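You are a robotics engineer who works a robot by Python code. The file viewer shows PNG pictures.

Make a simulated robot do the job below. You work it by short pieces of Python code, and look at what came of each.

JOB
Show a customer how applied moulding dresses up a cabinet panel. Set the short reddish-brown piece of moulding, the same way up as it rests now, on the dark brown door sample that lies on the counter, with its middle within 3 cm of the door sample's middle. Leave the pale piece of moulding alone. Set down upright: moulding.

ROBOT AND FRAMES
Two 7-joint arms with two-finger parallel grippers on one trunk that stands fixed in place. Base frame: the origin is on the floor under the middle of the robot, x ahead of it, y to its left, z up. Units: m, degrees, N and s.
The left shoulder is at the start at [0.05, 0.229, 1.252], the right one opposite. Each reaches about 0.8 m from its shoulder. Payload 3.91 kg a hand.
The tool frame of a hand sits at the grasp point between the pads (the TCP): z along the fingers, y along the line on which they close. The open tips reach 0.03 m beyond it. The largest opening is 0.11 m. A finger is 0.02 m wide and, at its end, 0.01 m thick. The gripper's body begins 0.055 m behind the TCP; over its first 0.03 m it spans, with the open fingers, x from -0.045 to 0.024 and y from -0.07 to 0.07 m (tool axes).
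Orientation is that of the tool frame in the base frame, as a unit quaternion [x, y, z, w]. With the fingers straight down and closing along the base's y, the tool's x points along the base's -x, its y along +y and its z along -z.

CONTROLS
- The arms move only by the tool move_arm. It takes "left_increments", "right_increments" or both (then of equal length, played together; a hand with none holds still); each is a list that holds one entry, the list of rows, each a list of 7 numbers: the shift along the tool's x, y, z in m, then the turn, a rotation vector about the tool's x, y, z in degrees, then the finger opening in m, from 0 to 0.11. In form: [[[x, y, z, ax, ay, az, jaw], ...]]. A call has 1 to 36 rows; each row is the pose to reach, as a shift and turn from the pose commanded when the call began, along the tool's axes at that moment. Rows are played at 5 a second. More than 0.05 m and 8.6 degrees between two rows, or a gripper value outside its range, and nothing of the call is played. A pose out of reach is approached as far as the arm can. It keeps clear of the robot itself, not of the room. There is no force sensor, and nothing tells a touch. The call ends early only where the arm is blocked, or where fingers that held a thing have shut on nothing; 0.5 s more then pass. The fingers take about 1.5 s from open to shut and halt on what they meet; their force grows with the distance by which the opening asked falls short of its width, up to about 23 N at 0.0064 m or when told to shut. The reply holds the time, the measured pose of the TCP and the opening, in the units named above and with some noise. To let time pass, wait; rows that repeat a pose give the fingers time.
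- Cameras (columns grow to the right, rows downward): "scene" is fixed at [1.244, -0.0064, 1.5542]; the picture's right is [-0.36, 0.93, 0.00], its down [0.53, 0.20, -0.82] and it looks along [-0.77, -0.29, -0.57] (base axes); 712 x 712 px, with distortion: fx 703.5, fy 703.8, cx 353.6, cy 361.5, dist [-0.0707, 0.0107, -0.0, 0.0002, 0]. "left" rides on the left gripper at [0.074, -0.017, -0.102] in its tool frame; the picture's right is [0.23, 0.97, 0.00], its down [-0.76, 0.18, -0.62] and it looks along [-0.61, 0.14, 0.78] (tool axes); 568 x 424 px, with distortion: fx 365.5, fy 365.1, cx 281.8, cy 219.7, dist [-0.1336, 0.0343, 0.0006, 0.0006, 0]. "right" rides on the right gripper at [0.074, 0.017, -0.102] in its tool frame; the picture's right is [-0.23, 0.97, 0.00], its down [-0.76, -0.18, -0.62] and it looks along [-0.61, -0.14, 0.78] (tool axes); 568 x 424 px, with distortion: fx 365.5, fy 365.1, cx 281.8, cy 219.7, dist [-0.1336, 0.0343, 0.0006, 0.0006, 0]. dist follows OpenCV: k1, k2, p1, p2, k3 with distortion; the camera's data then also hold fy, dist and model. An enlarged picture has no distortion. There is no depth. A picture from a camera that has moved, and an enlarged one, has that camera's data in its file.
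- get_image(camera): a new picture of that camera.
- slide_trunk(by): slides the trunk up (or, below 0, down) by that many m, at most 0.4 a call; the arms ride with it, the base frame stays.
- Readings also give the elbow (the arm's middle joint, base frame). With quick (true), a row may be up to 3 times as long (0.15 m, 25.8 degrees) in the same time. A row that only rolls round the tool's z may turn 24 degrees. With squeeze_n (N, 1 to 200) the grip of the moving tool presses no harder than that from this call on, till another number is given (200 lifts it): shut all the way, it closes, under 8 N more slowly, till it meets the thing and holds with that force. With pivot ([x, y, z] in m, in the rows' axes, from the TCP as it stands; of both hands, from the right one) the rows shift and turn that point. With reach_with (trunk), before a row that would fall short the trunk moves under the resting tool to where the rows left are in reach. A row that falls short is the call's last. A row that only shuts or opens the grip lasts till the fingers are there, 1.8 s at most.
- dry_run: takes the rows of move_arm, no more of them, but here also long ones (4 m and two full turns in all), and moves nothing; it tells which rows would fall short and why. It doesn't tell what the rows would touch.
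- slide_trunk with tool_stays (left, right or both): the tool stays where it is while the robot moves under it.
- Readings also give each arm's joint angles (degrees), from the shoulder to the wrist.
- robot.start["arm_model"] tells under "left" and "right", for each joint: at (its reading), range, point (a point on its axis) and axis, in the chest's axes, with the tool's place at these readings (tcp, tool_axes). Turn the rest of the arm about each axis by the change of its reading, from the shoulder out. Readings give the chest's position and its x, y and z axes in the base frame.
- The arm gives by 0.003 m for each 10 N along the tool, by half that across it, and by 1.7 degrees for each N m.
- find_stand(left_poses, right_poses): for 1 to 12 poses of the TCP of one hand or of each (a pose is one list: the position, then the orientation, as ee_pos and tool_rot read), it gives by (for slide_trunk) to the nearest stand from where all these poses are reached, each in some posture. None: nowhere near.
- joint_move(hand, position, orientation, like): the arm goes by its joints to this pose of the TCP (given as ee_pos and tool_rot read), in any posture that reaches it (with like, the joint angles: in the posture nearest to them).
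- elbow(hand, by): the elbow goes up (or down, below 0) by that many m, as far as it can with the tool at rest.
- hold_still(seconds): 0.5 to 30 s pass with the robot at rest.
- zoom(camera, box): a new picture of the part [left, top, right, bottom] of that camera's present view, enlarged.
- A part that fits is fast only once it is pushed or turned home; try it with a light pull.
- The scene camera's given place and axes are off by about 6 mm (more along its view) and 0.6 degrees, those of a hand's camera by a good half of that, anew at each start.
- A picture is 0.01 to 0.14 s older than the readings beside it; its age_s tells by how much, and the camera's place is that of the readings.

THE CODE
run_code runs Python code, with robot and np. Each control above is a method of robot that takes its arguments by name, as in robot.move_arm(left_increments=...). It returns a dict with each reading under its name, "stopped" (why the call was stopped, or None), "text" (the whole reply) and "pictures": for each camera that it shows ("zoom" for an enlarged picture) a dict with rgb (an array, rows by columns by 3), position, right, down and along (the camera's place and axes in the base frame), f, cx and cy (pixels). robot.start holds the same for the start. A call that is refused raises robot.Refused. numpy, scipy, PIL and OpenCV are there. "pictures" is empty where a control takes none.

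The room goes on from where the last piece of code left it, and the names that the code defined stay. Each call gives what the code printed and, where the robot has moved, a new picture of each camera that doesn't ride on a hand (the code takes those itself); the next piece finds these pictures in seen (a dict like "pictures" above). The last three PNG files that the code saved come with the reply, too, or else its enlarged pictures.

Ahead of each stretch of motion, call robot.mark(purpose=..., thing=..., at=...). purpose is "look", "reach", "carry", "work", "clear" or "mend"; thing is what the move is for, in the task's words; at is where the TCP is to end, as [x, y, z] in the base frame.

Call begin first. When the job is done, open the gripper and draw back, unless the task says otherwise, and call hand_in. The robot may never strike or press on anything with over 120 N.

Request:
begin()

```text
The code runs in /workdir/runs/start0.
clock: 0.0
left_ee_pos: [0.4166, -0.0055, 1.1786]
left_tool_rot: [0.0, 1.0, 0.0, -0.001]
left_width: 0.1101
left_joint angles: [107.2, 14.0, -89.5, 92.6, 106.9, -93.8, 79.3]
left_elbow: [0.3437, 0.2866, 1.3435]
right_ee_pos: [0.3088, -0.3212, 1.2198]
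right_tool_rot: [-0.001, 1.0, 0.0, 0.001]
right_width: 0.1098
right_joint angles: [2.5, 120.9, 16.5, 124.9, -54.2, 86.6, -142.4]
right_elbow: [0.0641, -0.492, 1.416]
trunk travel left (down, up): [-0.472, 0.031]
chest position: [-0.0009, 0.0002, 1.2517]
chest axes: [[1.0, 0.0, 0.0], [0.0, 1.0, 0.0], [0.0, 0.0, 1.0]]
at 0 s; pictures: scene
```

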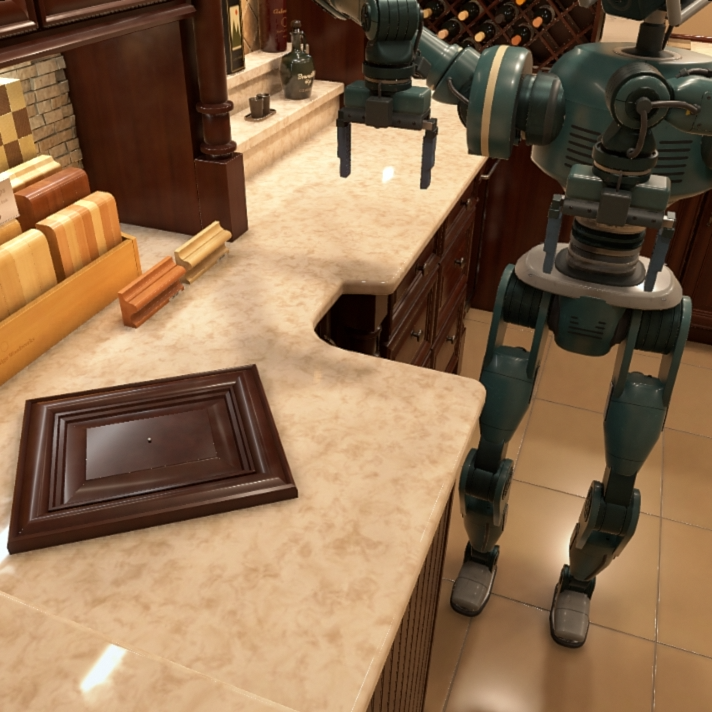

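```python
from PIL import Image
print(robot.start.keys())
print(robot.start['arm_model'])
S0=robot.start['pictures']['scene']
print({k:v for k,v in S0.items() if k!='rgb'})
z1=robot.zoom(camera='scene',box=[105,205,245,345])
Z1=z1['pictures']['zoom']
print({k:v for k,v in Z1.items() if k!='rgb'}, Z1['rgb'].shape)
Image.fromarray(Z1['rgb']).save('z1.png')
R0=robot.get_image(camera='right')['pictures']['right']
L0=robot.get_image(camera='left')['pictures']['left']
Image.fromarray(R0['rgb']).save('r0.png')
Image.fromarray(L0['rgb']).save('l0.png')
print({k:v for k,v in R0.items() if k!='rgb'})
```

```text
dict_keys(['stopped', 'text', 'clock', 'left_ee_pos', 'left_tool_rot', 'left_width', 'left_joint angles', 'left_elbow', 'right_ee_pos', 'right_tool_rot', 'right_width', 'right_joint angles', 'right_elbow', 'trunk travel left (down, up)', 'chest position', 'chest axes', 'pictures', 'arm_model'])
{'left': {'at': [107.19, 14.04, -89.49, 92.59, 106.9, -93.81, 79.31], 'range': [[-66.0, 170.0], [-23.0, 147.0], [-147.0, 147.0], [2.0, 144.0], [-164.0, 164.0], [-115.0, 115.0], [-172.0, 172.0]], 'point': [[0.05, 0.1646, 0.0], [0.05, 0.229, 0.0], [0.1362, 0.2516, 0.0267], [0.3419, 0.2848, 0.0905], [0.3786, 0.1947, 0.1027], [0.4167, -0.0053, 0.1164], [0.4167, -0.0053, 0.0614]], 'axis': [[0.0, -1.0, 0.0], [-0.2955, 0.0, 0.9554], [-0.9268, -0.2426, -0.2867], [0.2975, -0.0086, -0.9547], [-0.1869, 0.9801, -0.0671], [-0.9823, -0.1873, 0.0], [-0.0001, 0.0006, 1.0]], 'slides': [False, False, False, False, False, False, False], 'tcp': [0.4167, -0.0054, -0.0736], 'tool_axes': [[-1.0, -0.002, -0.0001], [-0.002, 1.0, -0.0006], [0.0001, -0.0006, -1.0]]}, 'right': {'at': [2.52, 120.92, 16.51, 124.92, -54.17, 86.57, -142.38], 'range': [[-66.0, 170.0], [-23.0, 147.0], [-147.0, 147.0], [2.0, 144.0],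 [-164.0, 164.0], [-115.0, 115.0], [-172.0, 172.0]], 'point': [[0.05, -0.1646, 0.0], [0.05, -0.229, 0.0], [0.0479, -0.3088, 0.0477], [0.0619, -0.492, 0.1648], [0.1482, -0.4458, 0.1708], [0.3093, -0.3212, 0.1587], [0.3093, -0.3212, 0.1037]], 'axis': [[0.0, -1.0, 0.0], [-0.999, 0.0, -0.0439], [-0.0226, -0.8579, 0.5133], [-0.32, 0.4926, 0.8093], [0.7896, 0.6108, -0.0596], [-0.6119, 0.791, 0.0], [0.0003, 0.0002, -1.0]], 'slides': [False, False, False, False, False, False, False], 'tcp': [0.3093, -0.3212, -0.0313], 'tool_axes': [[-1.0, -0.0018, -0.0003], [-0.0018, 1.0, 0.0002], [0.0003, 0.0002, -1.0]]}}
{'position': array([ 1.244 , -0.0064,  1.5542]), 'right': array([-0.3573,  0.934 ,  0.    ]), 'down': array([ 0.5304,  0.2029, -0.8231]), 'along': array([-0.7688, -0.2941, -0.5678]), 'f': 703.5, 'cx': 353.6, 'cy': 361.5, 'fy': 703.8, 'dist': array([-0.0707,  0.0107, -0.    ,  0.0002,  0.    ]), 'model': 'radial', 'age_s': 0.044}
{'position': array([ 1.244 , -0.0064,  1.5542]), 'right': array([-0.3573,  0.934 ,  0.    ]), 'down': array([ 0.5304,  0.2029, -0.8231]), 'along': array([-0.7688, -0.2941, -0.5678]), 'f': 3503.2, 'cx': 1253.7, 'cy': 791.5, 'age_s': 0.044} (712, 712, 3)
{'position': array([ 0.2359, -0.3046,  1.3229]), 'right': array([ 0.227 ,  0.9739, -0.0017]), 'down': array([ 0.7624, -0.1766,  0.6227]), 'along': array([ 0.6061, -0.1426, -0.7825]), 'f': 365.5, 'cx': 281.8, 'cy': 219.7, 'fy': 365.1, 'dist': array([-0.1336,  0.0343,  0.0006,  0.0006,  0.    ]), 'model': 'radial', 'age_s': 0.038}
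at 0 s; pictures: z1.png, r0.png, l0.png
```

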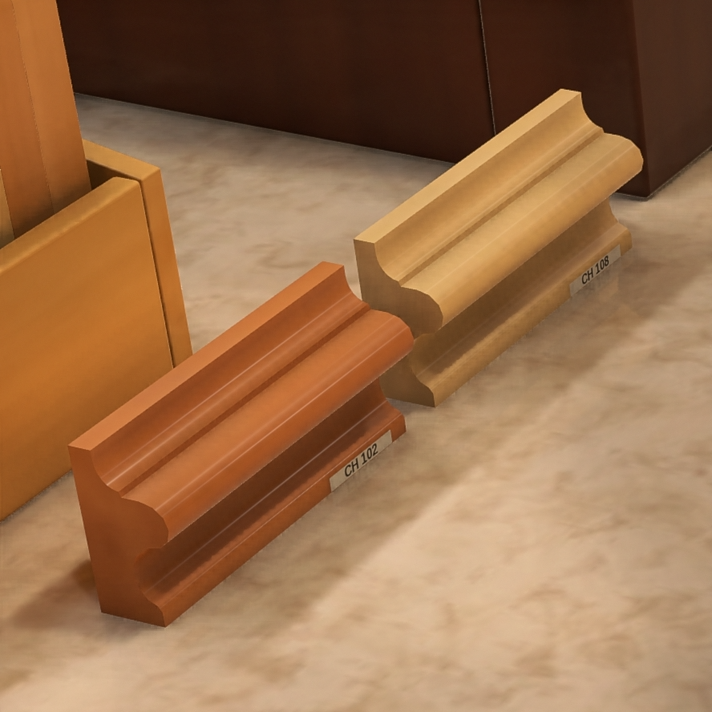

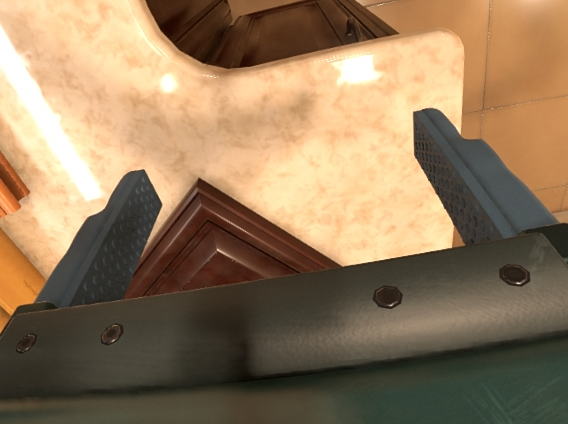

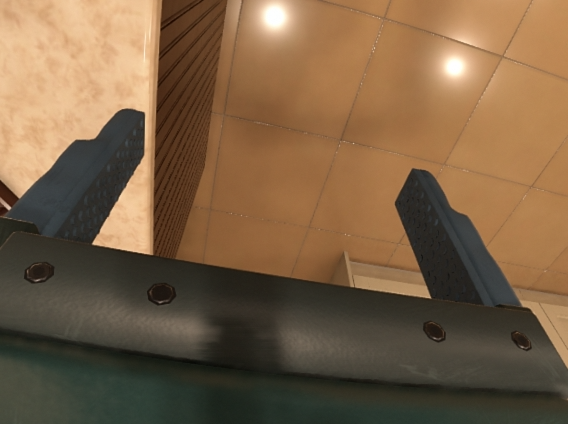

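```python
import cv2
Z2=robot.zoom(camera='scene',box=[0,305,310,615])['pictures']['zoom']
Image.fromarray(Z2['rgb']).save('z2.png')
Z3=robot.zoom(camera='right',box=[120,150,330,307])['pictures']['zoom']
Image.fromarray(Z3['rgb']).save('z3.png')
Z4=robot.zoom(camera='right',box=[0,140,120,230])['pictures']['zoom']
Image.fromarray(Z4['rgb']).save('z4.png')
for Z in (Z2,Z3,Z4): print({k:v for k,v in Z.items() if k!='rgb'}, Z['rgb'].shape)
```

```text
{'position': array([ 1.244 , -0.0064,  1.5542]), 'right': array([-0.3573,  0.934 ,  0.    ]), 'down': array([ 0.5304,  0.2029, -0.8231]), 'along': array([-0.7688, -0.2941, -0.5678]), 'f': 1566.2, 'cx': 809.1, 'cy': 130.0, 'age_s': 0.044} (712, 712, 3)
{'position': array([ 0.2359, -0.3046,  1.3229]), 'right': array([ 0.227 ,  0.9739, -0.0017]), 'down': array([ 0.7624, -0.1766,  0.6227]), 'along': array([ 0.6061, -0.1426, -0.7825]), 'f': 947.0, 'cx': 438.0, 'cy': 186.7, 'age_s': 0.038} (421, 568, 3)
{'position': array([ 0.2359, -0.3046,  1.3229]), 'right': array([ 0.227 ,  0.9739, -0.0017]), 'down': array([ 0.7624, -0.1766,  0.6227]), 'along': array([ 0.6061, -0.1426, -0.7825]), 'f': 1468.5, 'cx': 1236.3, 'cy': 363.8, 'age_s': 0.038} (421, 568, 3)
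at 0 s; pictures: z2.png, z3.png, z4.png
```

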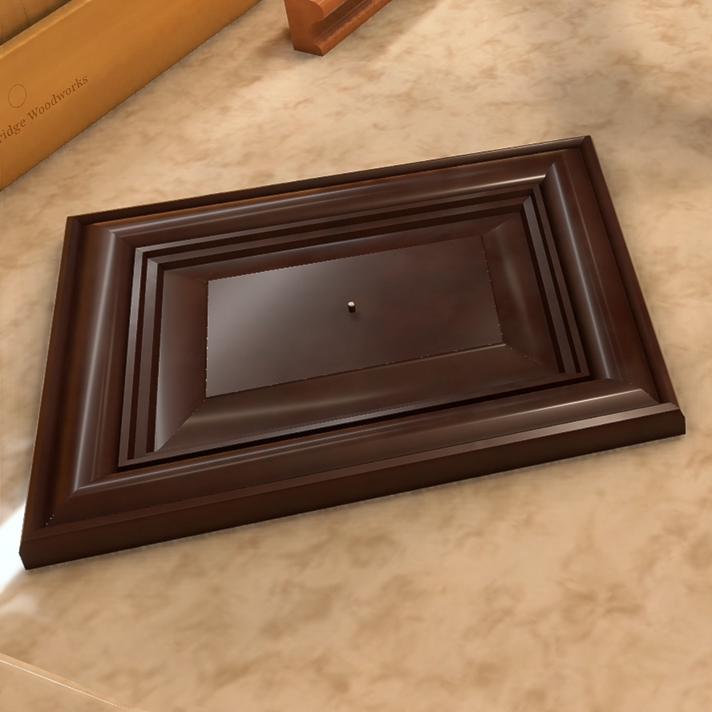

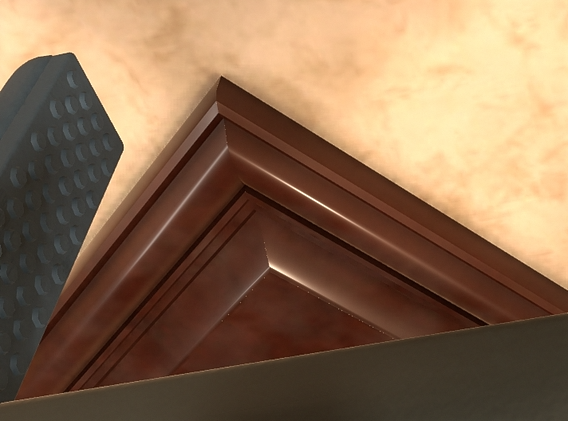

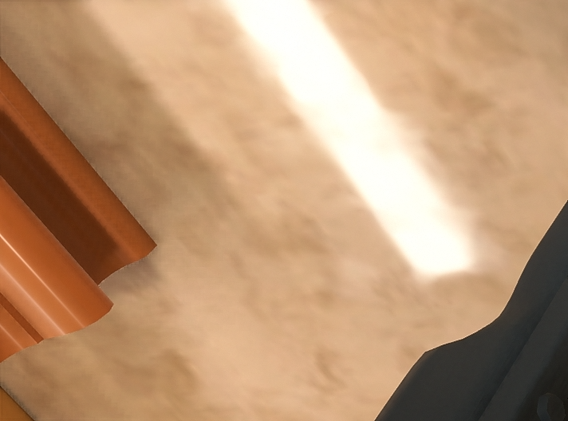

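```python
Z5=robot.zoom(camera='scene',box=[75,365,235,525])['pictures']['zoom']
Image.fromarray(Z5['rgb']).save('z5.png')
Z6=robot.zoom(camera='scene',box=[125,415,175,465])['pictures']['zoom']
Image.fromarray(Z6['rgb']).save('z6.png')
def ray(P,u,v):
    if 'dist' in P and P.get('dist') is not None:
        K=np.array([[P['f'],0,P['cx']],[0,P.get('fy',P['f']),P['cy']],[0,0,1]])
        x,y=cv2.undistortPointsIter(np.array([[[u,v]]],float),K,np.array(P['dist']),None,None,(3,100,1e-10))[0,0]
    else:
        x=(u-P['cx'])/P['f']; y=(v-P['cy'])/P['f']
    d=x*np.array(P['right'])+y*np.array(P['down'])+np.array(P['along'])
    return np.array(P['position'],float), d/np.linalg.norm(d)
def tri(*obs):
    A=np.zeros((3,3));b=np.zeros(3);rs=[]
    for P,u,v in obs:
        o,d=ray(P,u,v);M=np.eye(3)-np.outer(d,d);A+=M;b+=M@o;rs.append((o,M))
    p=np.linalg.solve(A,b)
    return p.round(4),[round(float(np.linalg.norm(M@(p-o))),4) for o,M in rs]
def onz(P,u,v,z):
    o,d=ray(P,u,v);return o+d*(z-o[2])/d[2]
def proj(P,p):
    q=np.array(p)-P['position'];x=q@P['right'];y=q@P['down'];z=q@P['along'];x/=z;y/=z
    if P.get('dist') is not None:
        k1,k2,p1,p2,k3=P['dist'];r=x*x+y*y;f=1+k1*r+k2*r*r
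        x,y=x*f+2*p1*x*y+p2*(r+2*x*x),y*f+p1*(r+2*y*y)+2*p2*x*y
    return np.array([P['f']*x+P['cx'],P.get('fy',P['f'])*y+P['cy']])
print('door corner top',tri((Z2,588,136),(Z3,217,101)))
print('panel corner',tri((Z2,482,235),(Z3,270,266)))
print('mould bottom',tri((Z1,165,626),(Z4,157,245)))
print('mould nose',tri((Z1,168,535),(Z4,113,305)))
```

```text
door corner top (array([ 0.4623, -0.4702,  0.931 ]), [0.0002, 0.0002])
panel corner (array([ 0.5794, -0.4854,  0.9252]), [0.0009, 0.0009])
mould bottom (array([ 0.4215, -0.7205,  0.9158]), [0.0019, 0.0019])
mould nose (array([ 0.4211, -0.7115,  0.9533]), [0.0022, 0.0022])
at 0 s; pictures: z5.png, z6.png
```

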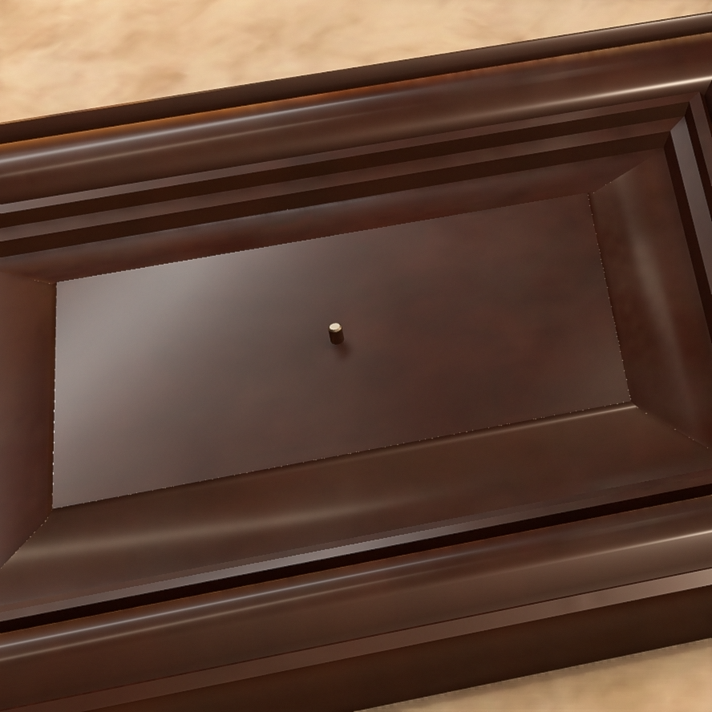

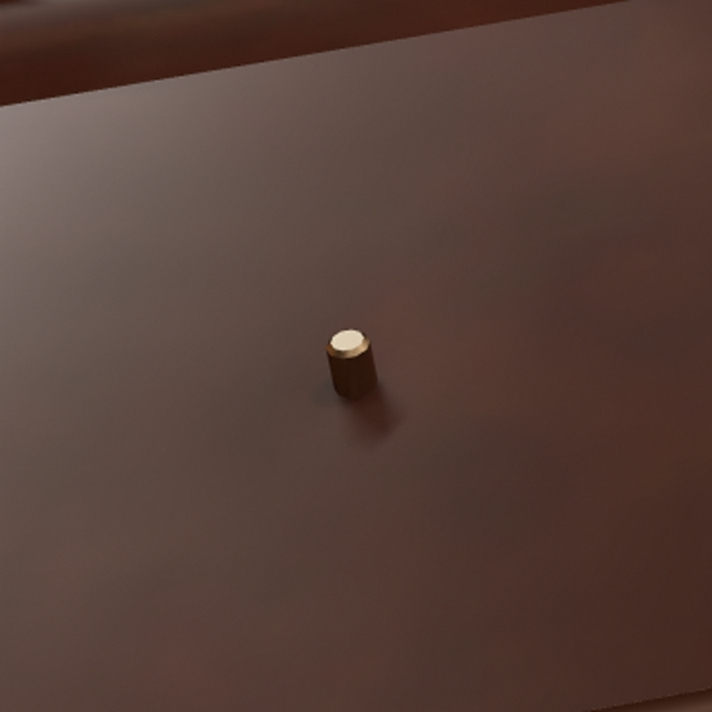

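```python
np.set_printoptions(precision=4,suppress=True)
def vert(P,uv,base):
    o,d=ray(P,*uv); t=((np.array(base)-o)[:2]@d[:2])/(d[:2]@d[:2]); return o+t*d
for zc in (0.908,0.912,0.916):
    print('zc',zc)
    a=onz(Z1,102,612,zc); b=onz(Z1,165,626,zc); c=onz(Z1,405,431,zc)
    print('back-near',a,'front-near',b,'front-far',c,'w',np.linalg.norm(a-b),'L',np.linalg.norm(c-b),'ang',np.degrees(np.arctan2(*(b-c)[1::-1])))
    t=vert(Z1,(69,445),a); print('top',t)
    for uv in [(69,445),(91,449),(323,262),(343,265)]: print('   top',onz(Z1,*uv,t[2]))
    print('pale',onz(Z1,435,406,zc),onz(Z1,631,247,zc))
    print('box',onz(Z1,0,520,zc),onz(Z1,191,356,zc), onz(Z2,0,190,zc))
    print('door bottom',onz(Z2,27,570,zc),onz(Z2,685,434,zc),onz(Z3,221,76,zc))
    d=vert(Z2,(684,413),onz(Z2,685,434,zc));print('door edge top',d)
for z in (0.925,0.93):
    pc=np.array([onz(Z5,*uv,z) for uv in [(57,283),(590,193),(632,403),(52,509)]]);print(pc,pc.mean(0),[np.linalg.norm(pc[i]-pc[i-1]) for i in range(4)])
    print('pin',onz(Z6,355,389,z), vert(Z6,(348,340),onz(Z6,355,389,z)))
    print(np.degrees(np.arctan2(*(pc[0]-pc[1])[1::-1])),np.degrees(np.arctan2(*(pc[3]-pc[2])[1::-1])))
pc=np.array([onz(Z2,*uv,0.93) for uv in [(68,217),(588,136),(684,413),(19,551)]]);print(pc,pc.mean(0),[np.linalg.norm(pc[i]-pc[i-1]) for i in range(4)])
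Z7=robot.zoom(camera='scene',box=[0,0,400,400])['pictures']['zoom']
Image.fromarray(Z7['rgb']).save('z7.png')
Z8=robot.zoom(camera='scene',box=[105,275,165,335])['pictures']['zoom']
Image.fromarray(Z8['rgb']).save('z8.png')
```

```text
zc 0.908
back-near [ 0.4098 -0.7582  0.908 ] front-near [ 0.4098 -0.7321  0.908 ] front-far [ 0.2584 -0.7304  0.908 ] w 0.02618782054384306 L 0.15136081622175765 ang -0.6294862274666805
top [ 0.4091 -0.7574  0.9744]
   top [ 0.4091 -0.7574  0.9744]
   top [ 0.4087 -0.7487  0.9744]
   top [ 0.258  -0.7555  0.9744]
   top [ 0.2575 -0.7472  0.9744]
pale [ 0.237  -0.7304  0.908 ] [ 0.0868 -0.7287  0.908 ]
box [ 0.3695 -0.8322  0.908 ] [ 0.2356 -0.843   0.908 ] [ 0.636  -0.8354  0.908 ]
door bottom [ 0.8871 -0.5753  0.908 ] [ 0.6778 -0.2984  0.908 ] [ 0.4616 -0.4721  0.908 ]
door edge top [ 0.6777 -0.2982  0.9245]
zc 0.912
back-near [ 0.415  -0.7536  0.912 ] front-near [ 0.4149 -0.7276  0.912 ] front-far [ 0.2645 -0.7259  0.912 ] w 0.02602571704310751 L 0.15042388761623748 ang -0.6294862274667505
top [ 0.4142 -0.7527  0.978 ]
   top [ 0.4142 -0.7527  0.978 ]
   top [ 0.4139 -0.7441  0.978 ]
   top [ 0.2641 -0.7509  0.978 ]
   top [ 0.2636 -0.7426  0.978 ]
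pale [ 0.2433 -0.726   0.912 ] [ 0.0939 -0.7242  0.912 ]
box [ 0.375  -0.8271  0.912 ] [ 0.2419 -0.8379  0.912 ] [ 0.6398 -0.8302  0.912 ]
door bottom [ 0.8893 -0.5718  0.912 ] [ 0.6813 -0.2966  0.912 ] [ 0.4594 -0.4705  0.912 ]
door edge top [ 0.6812 -0.2964  0.9284]
zc 0.916
back-near [ 0.4202 -0.7489  0.916 ] front-near [ 0.4201 -0.7231  0.916 ] front-far [ 0.2706 -0.7214  0.916 ] w 0.025863613542371967 L 0.14948695901071762 ang -0.6294862274666925
top [ 0.4194 -0.7481  0.9816]
   top [ 0.4194 -0.7481  0.9816]
   top [ 0.4191 -0.7395  0.9816]
   top [ 0.2702 -0.7463  0.9816]
   top [ 0.2697 -0.738   0.9816]
pale [ 0.2495 -0.7215  0.916 ] [ 0.1011 -0.7197  0.916 ]
box [ 0.3804 -0.822   0.916 ] [ 0.2481 -0.8327  0.916 ] [ 0.6435 -0.8251  0.916 ]
door bottom [ 0.8915 -0.5683  0.916 ] [ 0.6848 -0.2947  0.916 ] [ 0.4572 -0.4689  0.916 ]
door edge top [ 0.6847 -0.2946  0.9323]
[[ 0.6797 -0.6214  0.925 ]
 [ 0.5789 -0.4867  0.925 ]
 [ 0.6635 -0.4219  0.925 ]
 [ 0.7636 -0.5565  0.925 ]] [ 0.6714 -0.5216  0.925 ] [np.float64(0.10612382430558998), np.float64(0.16822972476436082), np.float64(0.10661981114476363), np.float64(0.1677692260081918)]
pin [ 0.6717 -0.5217  0.925 ] [ 0.6715 -0.5214  0.9312]
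-53.19743542034112 -53.368967862827475
[[ 0.6841 -0.6165  0.93  ]
 [ 0.5842 -0.4829  0.93  ]
 [ 0.6681 -0.4186  0.93  ]
 [ 0.7674 -0.5521  0.93  ]] [ 0.676  -0.5175  0.93  ] [np.float64(0.10528050084480176), np.float64(0.1668928706260554), np.float64(0.10577254627552694), np.float64(0.16643603126877513)]
pin [ 0.6763 -0.5176  0.93  ] [ 0.676  -0.5173  0.9361]
-53.19743542034108 -53.36896786282749
[[ 0.6638 -0.7438  0.93  ]
 [ 0.4609 -0.4712  0.93  ]
 [ 0.6826 -0.2957  0.93  ]
 [ 0.8912 -0.5686  0.93  ]] [ 0.6746 -0.5198  0.93  ] [np.float64(0.28702733337244357), np.float64(0.3398214858053342), np.float64(0.28283753524187877), np.float64(0.3435535813676727)]
at 0 s; pictures: z7.png, z8.png
```

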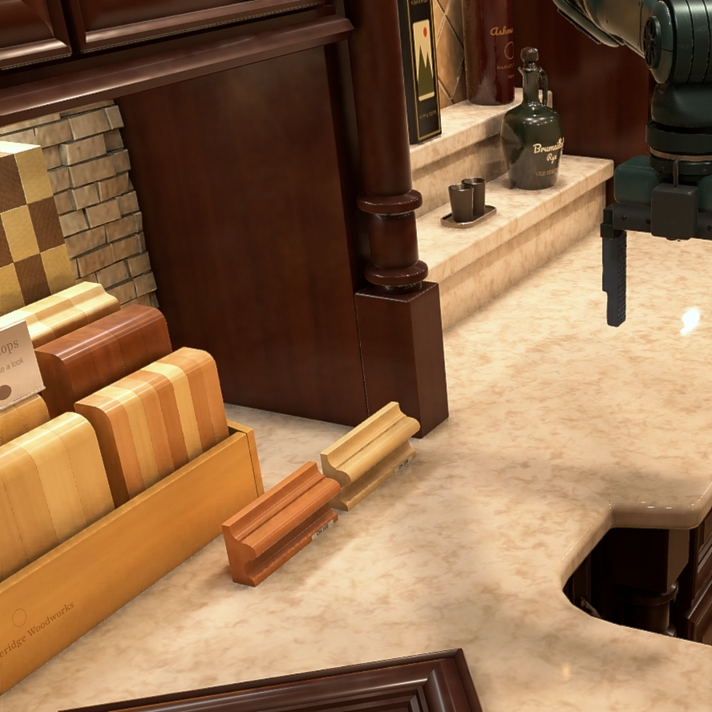

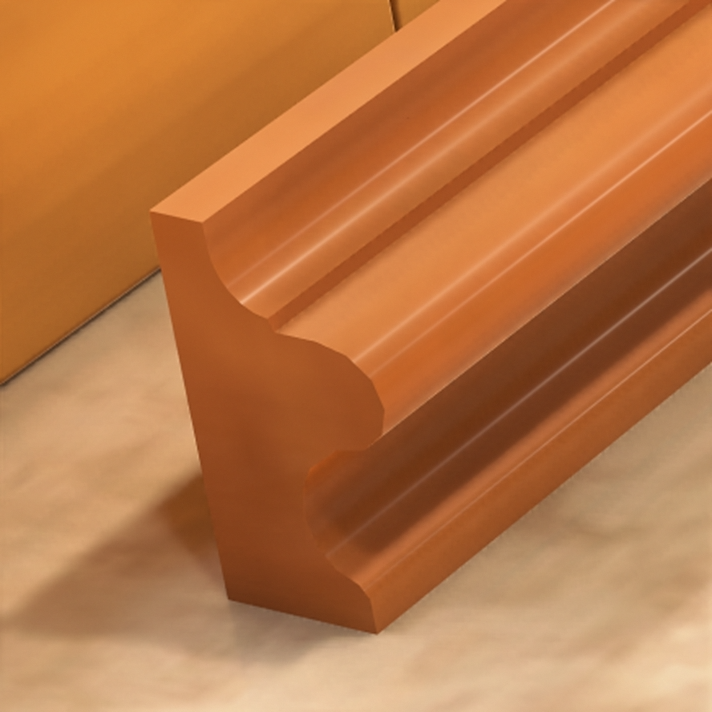

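```python
def onax(P,u,v,ax,val):
    o,d=ray(P,u,v);return o+d*(val-o[ax])/d[ax]
zc=0.912
prof=[(228,599),(150,210),(203,222),(213,265),(243,303),(270,318),(275,332),(320,343),(350,358),(372,380),(384,408),(382,432),(366,448),(335,453),(312,470),(304,500),(312,535),(330,562),(358,582),(370,598),(377,634)]
pp=np.array([onax(Z8,u,v,0,0.4147) for u,v in prof]);print(pp[0]);pr=(pp-pp[0])[:,1:]*1000;print(pr.round(1))
x,y=pr.T;cr=x*np.roll(y,-1)-np.roll(x,-1)*y;A=cr.sum()/2
print('area',A,'com',((x+np.roll(x,-1))*cr).sum()/6/A,((y+np.roll(y,-1))*cr).sum()/6/A)
cb=onz(Z7,420,437,zc);print('col',cb,onz(Z7,448,417,zc),onz(Z7,368,427,zc),onz(Z7,226,403,zc))
for uv in [(117,98),(350,38),(352,22),(335,5),(365,290),(392,0)]:
    print(uv,onax(Z7,*uv,0,cb[0]))
for yy in(-0.8,-0.78,-0.76):
    print(yy,[onax(Z7,*uv,1,yy) for uv in [(0,121),(350,38),(0,72),(335,5)]])
# box and blocks
print('box top', onax(Z7,252,430,1,-0.832),onax(Z7,0,583,1,-0.832))
print('blocks',[onax(Z7,*uv,1,-0.85) for uv in [(210,355),(105,410),(90,425),(0,478)]])
Z9=robot.zoom(camera='scene',box=[0,0,240,240])['pictures']['zoom']
Image.fromarray(Z9['rgb']).save('z9.png')
Z10=robot.zoom(camera='scene',box=[280,0,560,280])['pictures']['zoom']
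Image.fromarray(Z10['rgb']).save('z10.png')
Z11=robot.zoom(camera='scene',box=[470,50,712,300])['pictures']['zoom']
Image.fromarray(Z11['rgb']).save('z11.png')
```

```text
[ 0.4147 -0.7542  0.9117]
[[ 0.   0. ]
 [ 1.3 66.6]
 [10.5 66.4]
 [10.6 59.3]
 [14.6 53.8]
 [19.  52.2]
 [19.3 49.9]
 [27.1 49.7]
 [31.9 48.2]
 [35.1 45.1]
 [36.2 40.7]
 [35.  36.4]
 [31.5 32.9]
 [25.6 30.8]
 [20.8 26.9]
 [18.1 21.2]
 [18.3 15.2]
 [20.5 11. ]
 [24.9  8.5]
 [26.5  6. ]
 [26.5 -0.3]]
area -1487.9076844281797 com 13.319230996841826 30.9838527295678
col [ 0.0445 -0.746   0.912 ] [-0.0215 -0.7419  0.912 ] [ 0.0418 -0.8219  0.912 ] [ 0.0432 -1.0358  0.912 ]
(117, 98) [ 0.0445 -1.1023  1.2796]
(350, 38) [ 0.0445 -0.7786  1.3585]
(352, 22) [ 0.0445 -0.7739  1.3737]
(335, 5) [ 0.0445 -0.7919  1.3886]
(365, 290) [ 0.0445 -0.799   1.0906]
(392, 0) [ 0.0445 -0.7238  1.3959]
-0.8 [array([ 0.5026, -0.8   ,  1.3608]), array([ 0.0112, -0.8   ,  1.3531]), array([ 0.4902, -0.8   ,  1.3928]), array([ 0.032 , -0.8   ,  1.3869])]
-0.78 [array([ 0.5213, -0.78  ,  1.3657]), array([ 0.0422, -0.78  ,  1.3581]), array([ 0.5092, -0.78  ,  1.3969]), array([ 0.0626, -0.78  ,  1.3911])]
-0.76 [array([ 0.54  , -0.76  ,  1.3706]), array([ 0.0733, -0.76  ,  1.3632]), array([ 0.5281, -0.76  ,  1.4009]), array([ 0.0931, -0.76  ,  1.3953])]
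box top [ 0.2484 -0.832   0.9944] [ 0.6086 -0.832   1.0053]
blocks [array([ 0.2694, -0.85  ,  1.0853]), array([ 0.427 , -0.85  ,  1.0882]), array([ 0.4494, -0.85  ,  1.0823]), array([ 0.5609, -0.85  ,  1.08  ])]
at 0 s; pictures: z9.png, z10.png, z11.png
```

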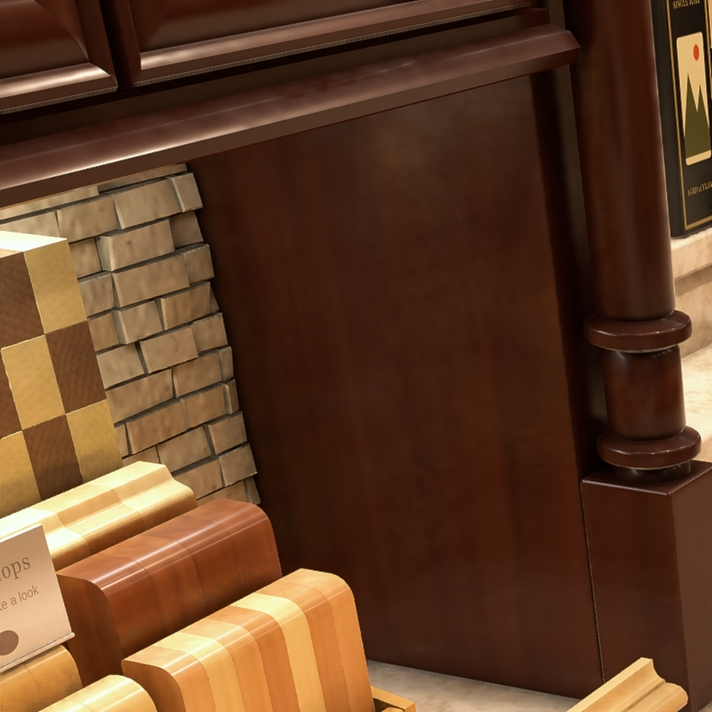

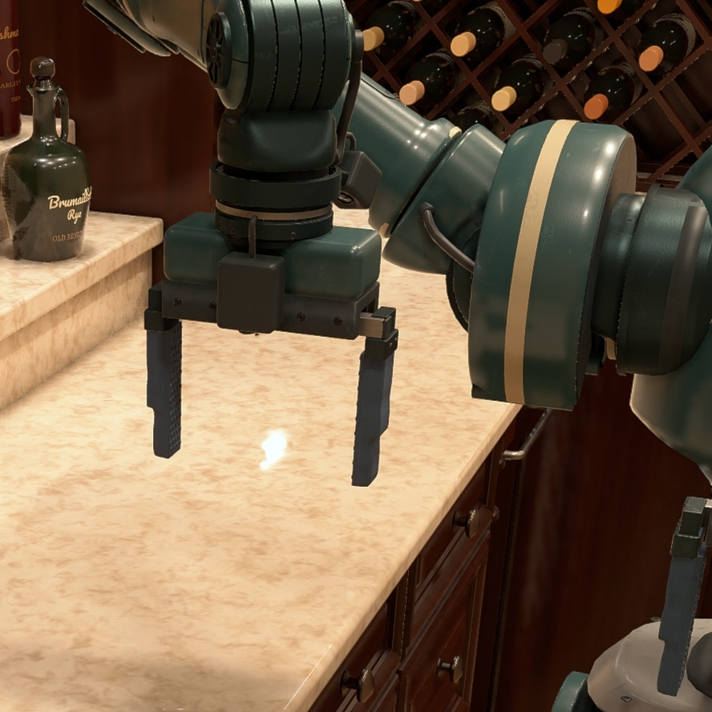

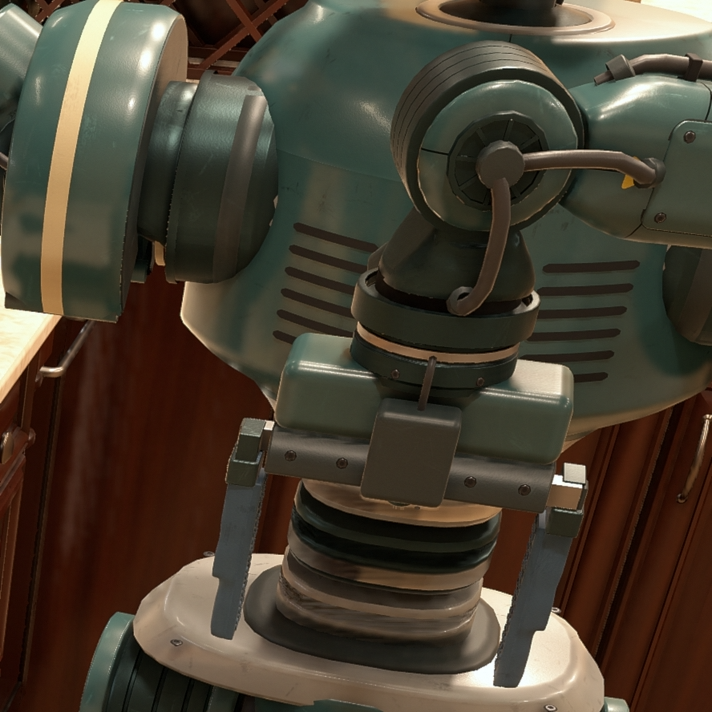

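```python
from scipy.spatial.transform import Rotation as Rot, Slerp
from scipy.optimize import least_squares
AM=robot.start['arm_model']['right']
def fk(q,chest=np.array([-0.0009,0.0002,1.2517])):
    Rm=np.eye(3);t=np.zeros(3);pts=[]
    for i in range(7):
        p=np.array(AM['point'][i]);a=np.array(AM['axis'][i]);a=a/np.linalg.norm(a)
        pts.append(Rm@p+t+chest)
        Ri=Rot.from_rotvec(a*np.radians(q[i]-AM['at'][i])).as_matrix()
        t=t+Rm@(p-Ri@p);Rm=Rm@Ri
    return Rm@np.array(AM['tcp'])+t+chest,Rm@np.array(AM['tool_axes']).T,np.array(pts)
for e in (2,10,20,30,40,50,60):
    q=list(AM['at']);q[3]=e;_,_,p=fk(q);print(e,np.linalg.norm(p[5]-p[1]).round(4))
def ori(head,tilt,flip=True):
    R0_=Rot.from_quat([1,0,0,0]) if flip else Rot.from_quat([0,1,0,0])
    return Rot.from_euler('z',head,degrees=True)*Rot.from_euler('y',-tilt,degrees=True)*R0_
print(ori(0,30).as_matrix())
for flip in (True,False):
  for tilt in (0,20,25,30,35):
    g=[0.325,-0.735,0.967]+list(ori(-0.6,tilt,flip).as_quat())
    p=[0.650,-0.519,0.982]+list(ori(-53.3,tilt,flip).as_quat())
    r=robot.find_stand(right_poses=[[float(x) for x in g],[float(x) for x in p]]);print(flip,tilt,r['text'][:300])
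# fingertips in the scene picture
def draw(P,pts,name,lines=(),sc=1):
    im=np.ascontiguousarray(P['rgb'].copy())
    if sc!=1: im=cv2.resize(im,None,fx=sc,fy=sc,interpolation=cv2.INTER_CUBIC)
    f=lambda p: tuple(int(round((c+.5)*sc-.5)) for c in proj(P,p))
    for p in pts: cv2.circle(im,f(p),2,(0,255,0),-1)
    for a,b in lines: cv2.line(im,f(a),f(b),(0,255,255),1,cv2.LINE_AA)
    Image.fromarray(im).save(name)
def tips(pos,quat,w):
    Rm=Rot.from_quat(quat)
    return [np.array(pos)+Rm.apply([x,s*(w/2+y),0.03]) for s in(-1,1) for x in(-.01,.01) for y in(0,.01)]
st=robot.start
draw(Z10,tips(st['right_ee_pos'],st['right_tool_rot'],.11),'a.png')
draw(Z11,tips(st['left_ee_pos'],st['left_tool_rot'],.11),'b.png')
```

```text
2 0.6106
10 0.6111
20 0.6077
30 0.5996
40 0.5869
50 0.5698
60 0.5483
[[ 0.866  0.     0.5  ]
 [ 0.    -1.     0.   ]
 [ 0.5    0.    -0.866]]
True 0 by: None
True 20 by: None
True 25 by: None
True 30 by: None
True 35 by: -0.1
False 0 by: None
False 20 by: None
False 25 by: None
False 30 by: None
False 35 by: -0.1
at 0 s; pictures: scene, a.png, b.png
```

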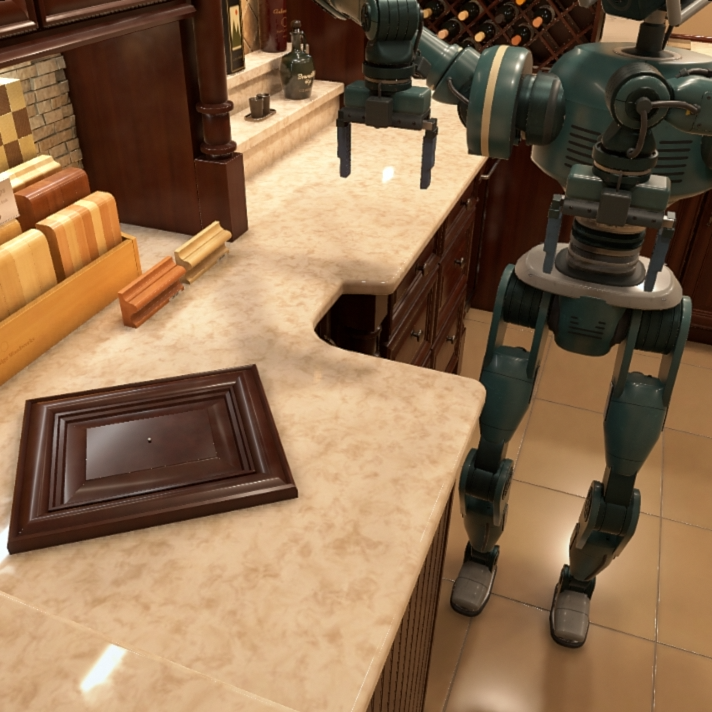

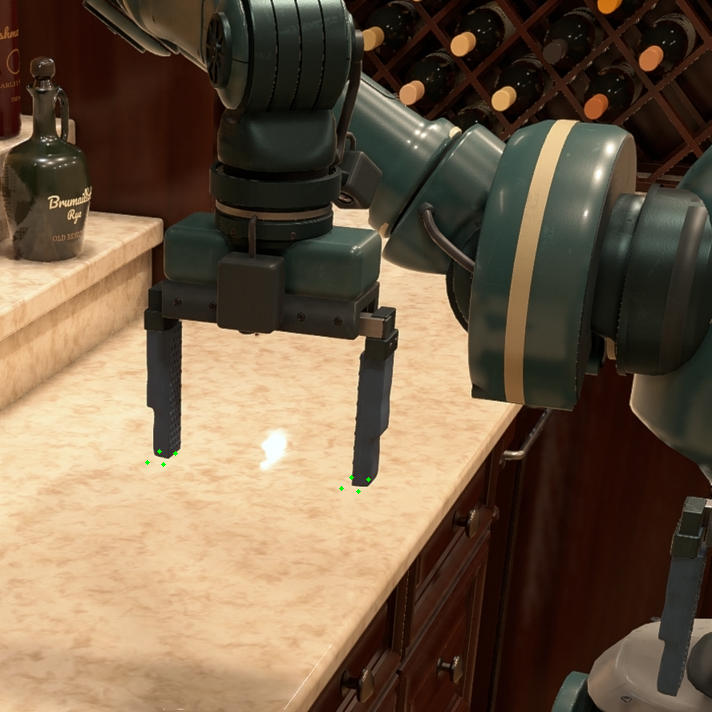

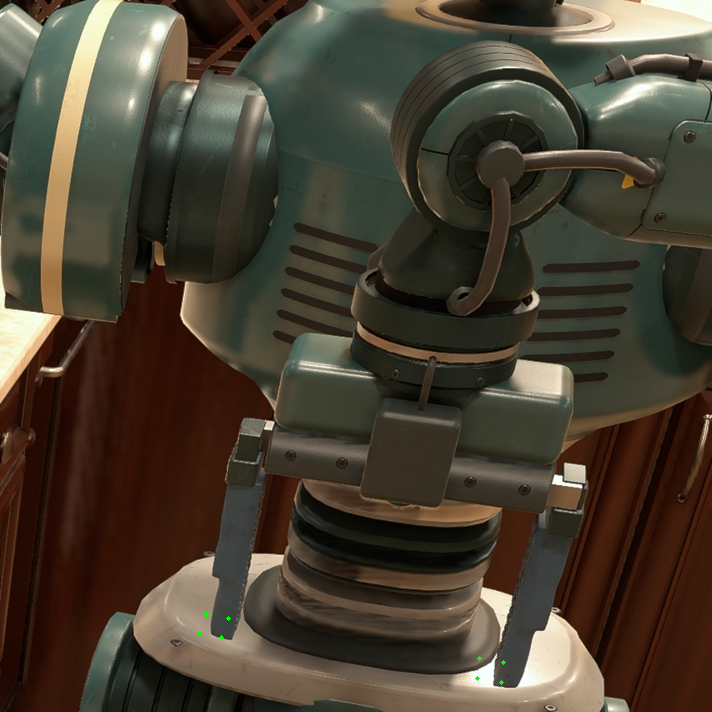

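```python
cur_p=np.array(st['right_ee_pos']);cur_R=Rot.from_quat(st['right_tool_rot'])
def rows(poses,p0=None,R0_=None):
    p0=cur_p if p0 is None else p0;R0_=cur_R if R0_ is None else R0_
    return [[float(x) for x in list(R0_.inv().apply(np.array(p)-p0))+list((R0_.inv()*Rm).as_rotvec(degrees=True))+[w]] for p,Rm,w in poses]
for tilt in (30,35,40):
  for flip in (True,False):
    G=ori(-0.6,tilt,flip);Pq=ori(-53.3,tilt,flip)
    ps=[]
    for s in (0.25,0.5,0.75,1):
        Rm=Rot.from_euler('y',-tilt*s,degrees=True)*Rot.from_euler('z',(-180.6 if flip else -0.6)*s,degrees=True)*cur_R
        ps.append((cur_p+(np.array([0.32,-0.735,1.07])-cur_p)*s,Rm,0.08))
    ps+=[([0.32,-0.735,0.967],G,.08),([0.33,-0.735,1.03],G,.08),([0.5,-0.63,1.05],ori(-27,tilt,flip),.08),([0.647,-0.515,1.03],Pq,.08),([0.647,-0.515,0.982],Pq,.08)]
    r=robot.dry_run(right_increments=[rows(ps)]);print(tilt,flip,r['text'],'\n')
print(r.keys())
```

```text
30 True right hand would fall short: row 4 (row 4: joint 7 at its end (1 is at the shoulder); short by 0.073 m and 209.0 degrees; another posture of the arm reaches the last pose; with reach_with the robot looks for a place from which the rows are in reach) 

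30 False right hand would fall short: row 2, 3, 4, 5, 6, 7 (row 2: joint 7 at its end (1 is at the shoulder); short by 0.018 m and 1.0 degrees; another posture of the arm reaches the last pose; with reach_with the robot looks for a place from which the rows are in reach) 

35 True right hand would fall short: row 4 (row 4: joint 7 at its end (1 is at the shoulder); short by 0.073 m and 209.0 degrees; another posture of the arm reaches the last pose; with reach_with the robot looks for a place from which the rows are in reach) 

35 False right hand would fall short: row 2, 3, 4, 5, 6, 7 (row 2: joint 7 at its end (1 is at the shoulder); short by 0.02 m and 2.0 degrees; another posture of the arm reaches the last pose; with reach_with the robot looks for a place from which the rows are in reach) 

40 True right hand would fall short: row 4 (row 4: joint 7 at its end (1 is at the shoulder); short by 0.073 m and 209.0 degrees; another posture of the arm reaches the last pose; with reach_with the robot looks for a place from which the rows are in reach) 

40 False right hand would fall short: row 2, 3, 4, 5, 6, 7 (row 2: joint 7 at its end (1 is at the shoulder); short by 0.02 m and 2.0 degrees; another posture of the arm reaches the last pose; with reach_with the robot looks for a place from which the rows are in reach) 

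dict_keys(['stopped', 'text', 'right hand would fall short', 'pictures'])
at 0 s; pictures: scene
```

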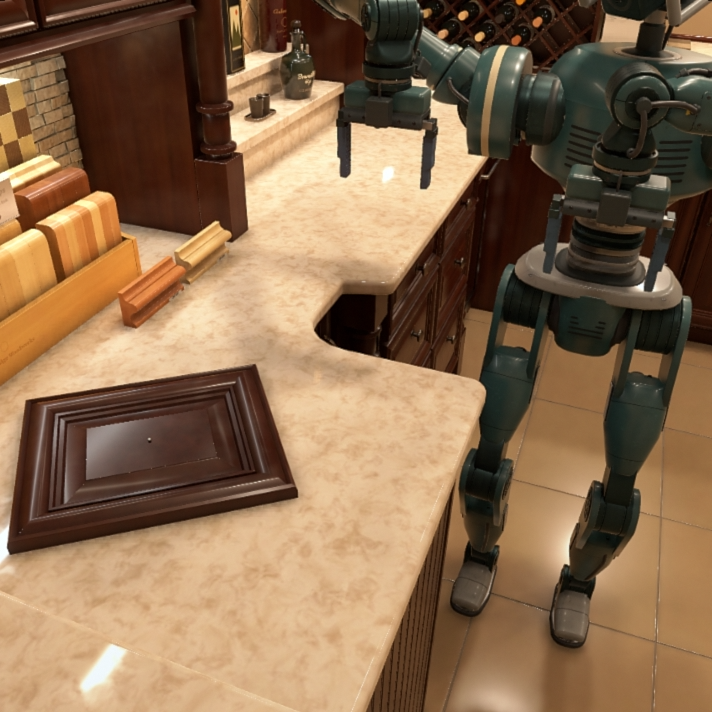

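```python
def rows(poses,p0=None,R0_=None):
    p0=cur_p if p0 is None else p0;R0_=cur_R if R0_ is None else R0_
    out=[];prev=np.zeros(3)
    for p,Rm,w in poses:
        v=(R0_.inv()*Rm).as_rotvec(degrees=True);n=np.linalg.norm(v)
        if n>1e-6:
            v2=v*(n-360)/n
            if np.linalg.norm(v2-prev)<np.linalg.norm(v-prev): v=v2
        prev=v
        out.append([float(x) for x in list(R0_.inv().apply(np.array(p)-p0))+list(v)+[w]])
    return out
def steps(rw):
    a=np.vstack([np.zeros(7),rw]);d=np.diff(a,axis=0)
    return np.linalg.norm(d[:,:3],axis=1).max(),np.linalg.norm(d[:,3:6],axis=1).max()
def ease(n,k=3):
    v=np.array([min(1,(i+1)/(k+1),(n-i)/(k+1)) for i in range(n)]);return np.cumsum(v)/v.sum()
TILT=32
pre=np.array([0.30,-0.735,1.05])
app=[]
for s in ease(27):
    Rm=Rot.from_euler('z',-0.6*s,degrees=True)*Rot.from_euler('y',-TILT*s,degrees=True)*Rot.from_euler('z',-180*s,degrees=True)*Rot.from_quat([0,1,0,0])
    app.append((cur_p+(pre-cur_p)*s,Rm,0.11-0.03*s))
print(steps(rows(app)))
G=ori(-0.6,TILT);Pq=ori(-53.3,TILT)
rest=[([0.325,-0.735,0.967],G,.08),([0.33,-0.735,1.03],G,.08),([0.5,-0.63,1.05],ori(-27,TILT),.08),([0.652,-0.52,1.02],Pq,.08),([0.652,-0.52,0.98],Pq,.08),([0.66,-0.525,0.98],Pq,.08),([0.668,-0.53,0.98],Pq,.08)]
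print(robot.dry_run(right_increments=[rows(app+rest)])['text'])
```

```text
(np.float64(0.01864041681102903), np.float64(7.984555189401464))
every row is in reach
at 0 s; pictures: scene
```

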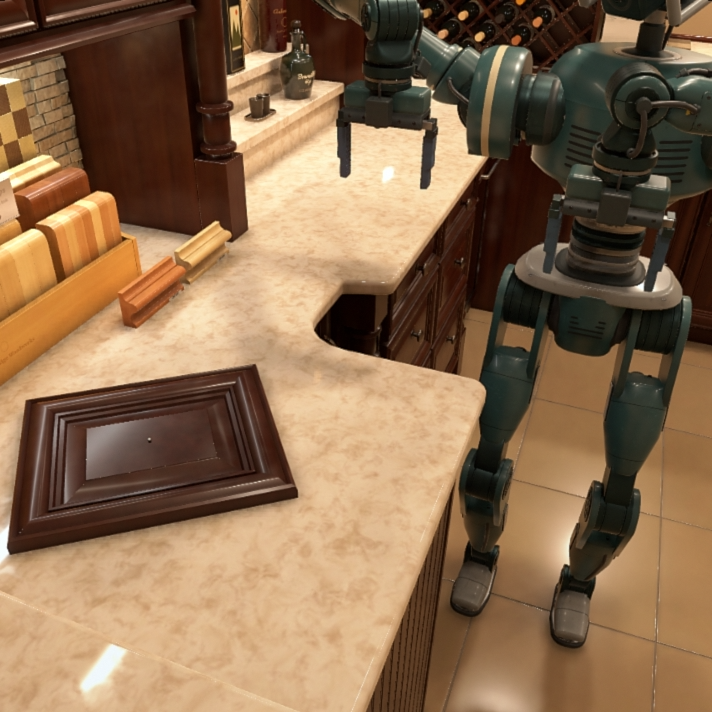

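```python
def go(poses,**kw):
    global cur_p,cur_R,last
    rw=rows(poses)
    r=robot.move_arm(right_increments=[rw],**kw);last=r
    print(r['text'])
    if r['stopped'] is None: cur_p=np.array(poses[-1][0],float);cur_R=poses[-1][1]
    else: cur_p=np.array(r['right_ee_pos']);cur_R=Rot.from_quat(r['right_tool_rot'])
    print('err',np.array(r['right_ee_pos'])-poses[-1][0],(Rot.from_quat(r['right_tool_rot'])*poses[-1][1].inv()).as_rotvec(degrees=True))
    return r
robot.mark(purpose='reach',thing='reddish-brown piece of moulding',at=[float(x) for x in pre])
r=go(app)
R1=robot.get_image(camera='right')['pictures']['right']
Image.fromarray(R1['rgb']).resize((1136,848),Image.BICUBIC).save('r1.png')
```

```text
clock: 5.8
left_ee_pos: [0.4165, -0.0055, 1.1787]
left_tool_rot: [0.0, 1.0, 0.0, -0.001]
left_width: 0.1101
left_joint angles: [107.2, 14.0, -89.5, 92.6, 106.9, -93.8, 79.3]
left_elbow: [0.3437, 0.2866, 1.3435]
right_ee_pos: [0.3015, -0.7338, 1.0491]
right_tool_rot: [0.962, -0.005, 0.274, 0.001]
right_width: 0.0806
right_joint angles: [42.7, 107.6, -73.2, 68.0, -37.6, 47.8, -56.6]
right_elbow: [0.0039, -0.5297, 1.3117]
right joints allow a turn about the tool's z of: [270.0, -120.0]
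trunk travel left (down, up): [-0.472, 0.031]
chest position: [-0.001, 0.0001, 1.2517]
chest axes: [[1.0, 0.0, 0.0001], [0.0, 1.0, 0.0001], [-0.0001, -0.0001, 1.0]]
err [ 0.0015  0.0012 -0.0009] [0.0488 0.2034 0.0178]
at 6 s; pictures: scene, r1.png
```

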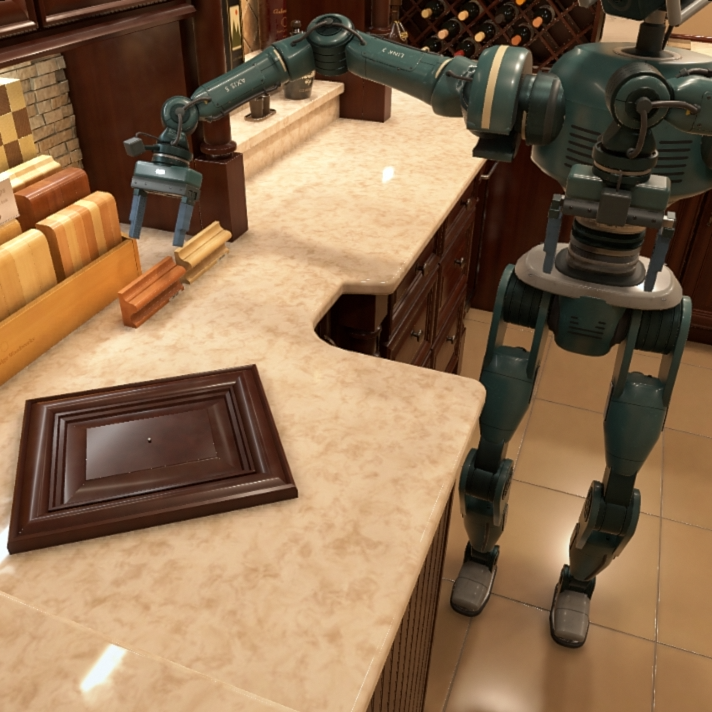

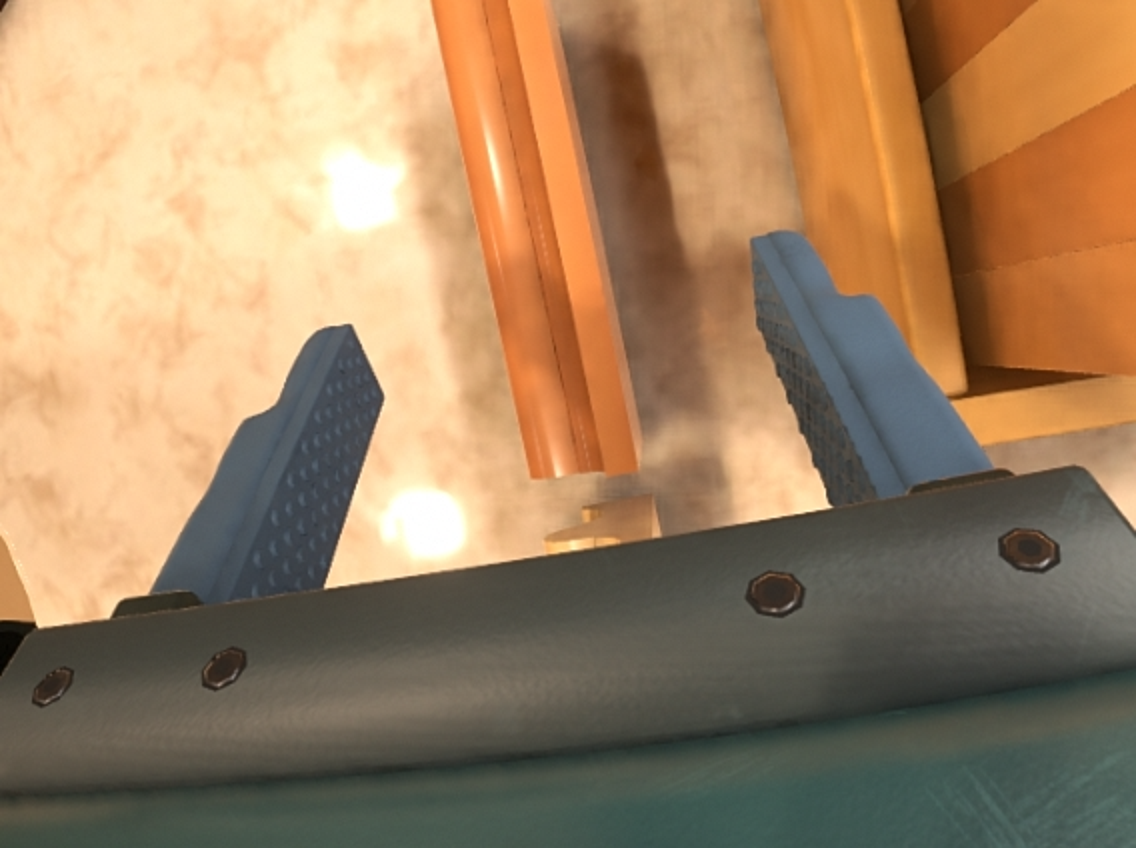

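```python
pre_r=last
Y1=robot.zoom(camera='right',box=[120,0,480,270])['pictures']['zoom']
Y2=robot.zoom(camera='right',box=[240,200,360,290])['pictures']['zoom']
Y3=robot.zoom(camera='scene',box=[105,205,235,335])['pictures']['zoom']
tp=tips(last['right_ee_pos'],last['right_tool_rot'],last['right_width'])
def mould_lines(c0,head):
    # c0: back-bottom corner at the +x end
    Rz=Rot.from_euler('z',head,degrees=True)
    A=[c0+Rz.apply([0,y/1000,z/1000]) for y,z in PR];B=[a+Rz.apply([-.15,0,0]) for a in A]
    return [(A[i],A[i-1]) for i in range(len(A))]+[(B[i],B[i-1]) for i in range(len(A))]+[(A[i],B[i]) for i in (0,1,2,10,20)]
PR=pr.copy();PR[:,0]-=PR[:,1]*1.3/66.6
draw(Y1,tp,'a.png',mould_lines(np.array([0.4147,-0.7538,0.912]),-0.6),sc=2)
draw(Y2,[],'b.png',sc=2)
draw(Y3,tp,'c.png')
print([proj(Y1,p) for p in tp]);print([proj(Y3,p) for p in tp])
```

```text
[array([134.1696, 317.7881]), array([104.1185, 323.6947]), array([108.7022, 262.6069]), array([ 76.4973, 269.498 ]), array([396.941 , 266.1394]), array([432.3364, 259.1823]), array([392.2214, 201.9404]), array([430.6762, 193.712 ])]
[array([401.6775, 254.028 ]), array([428.0202, 258.9515]), array([367.2607, 245.572 ]), array([393.9329, 250.552 ]), array([194.0109, 215.215 ]), array([168.8094, 210.5048]), array([157.0693, 206.3272]), array([131.5702, 201.5662])]
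at 6 s; pictures: a.png, b.png, c.png
```

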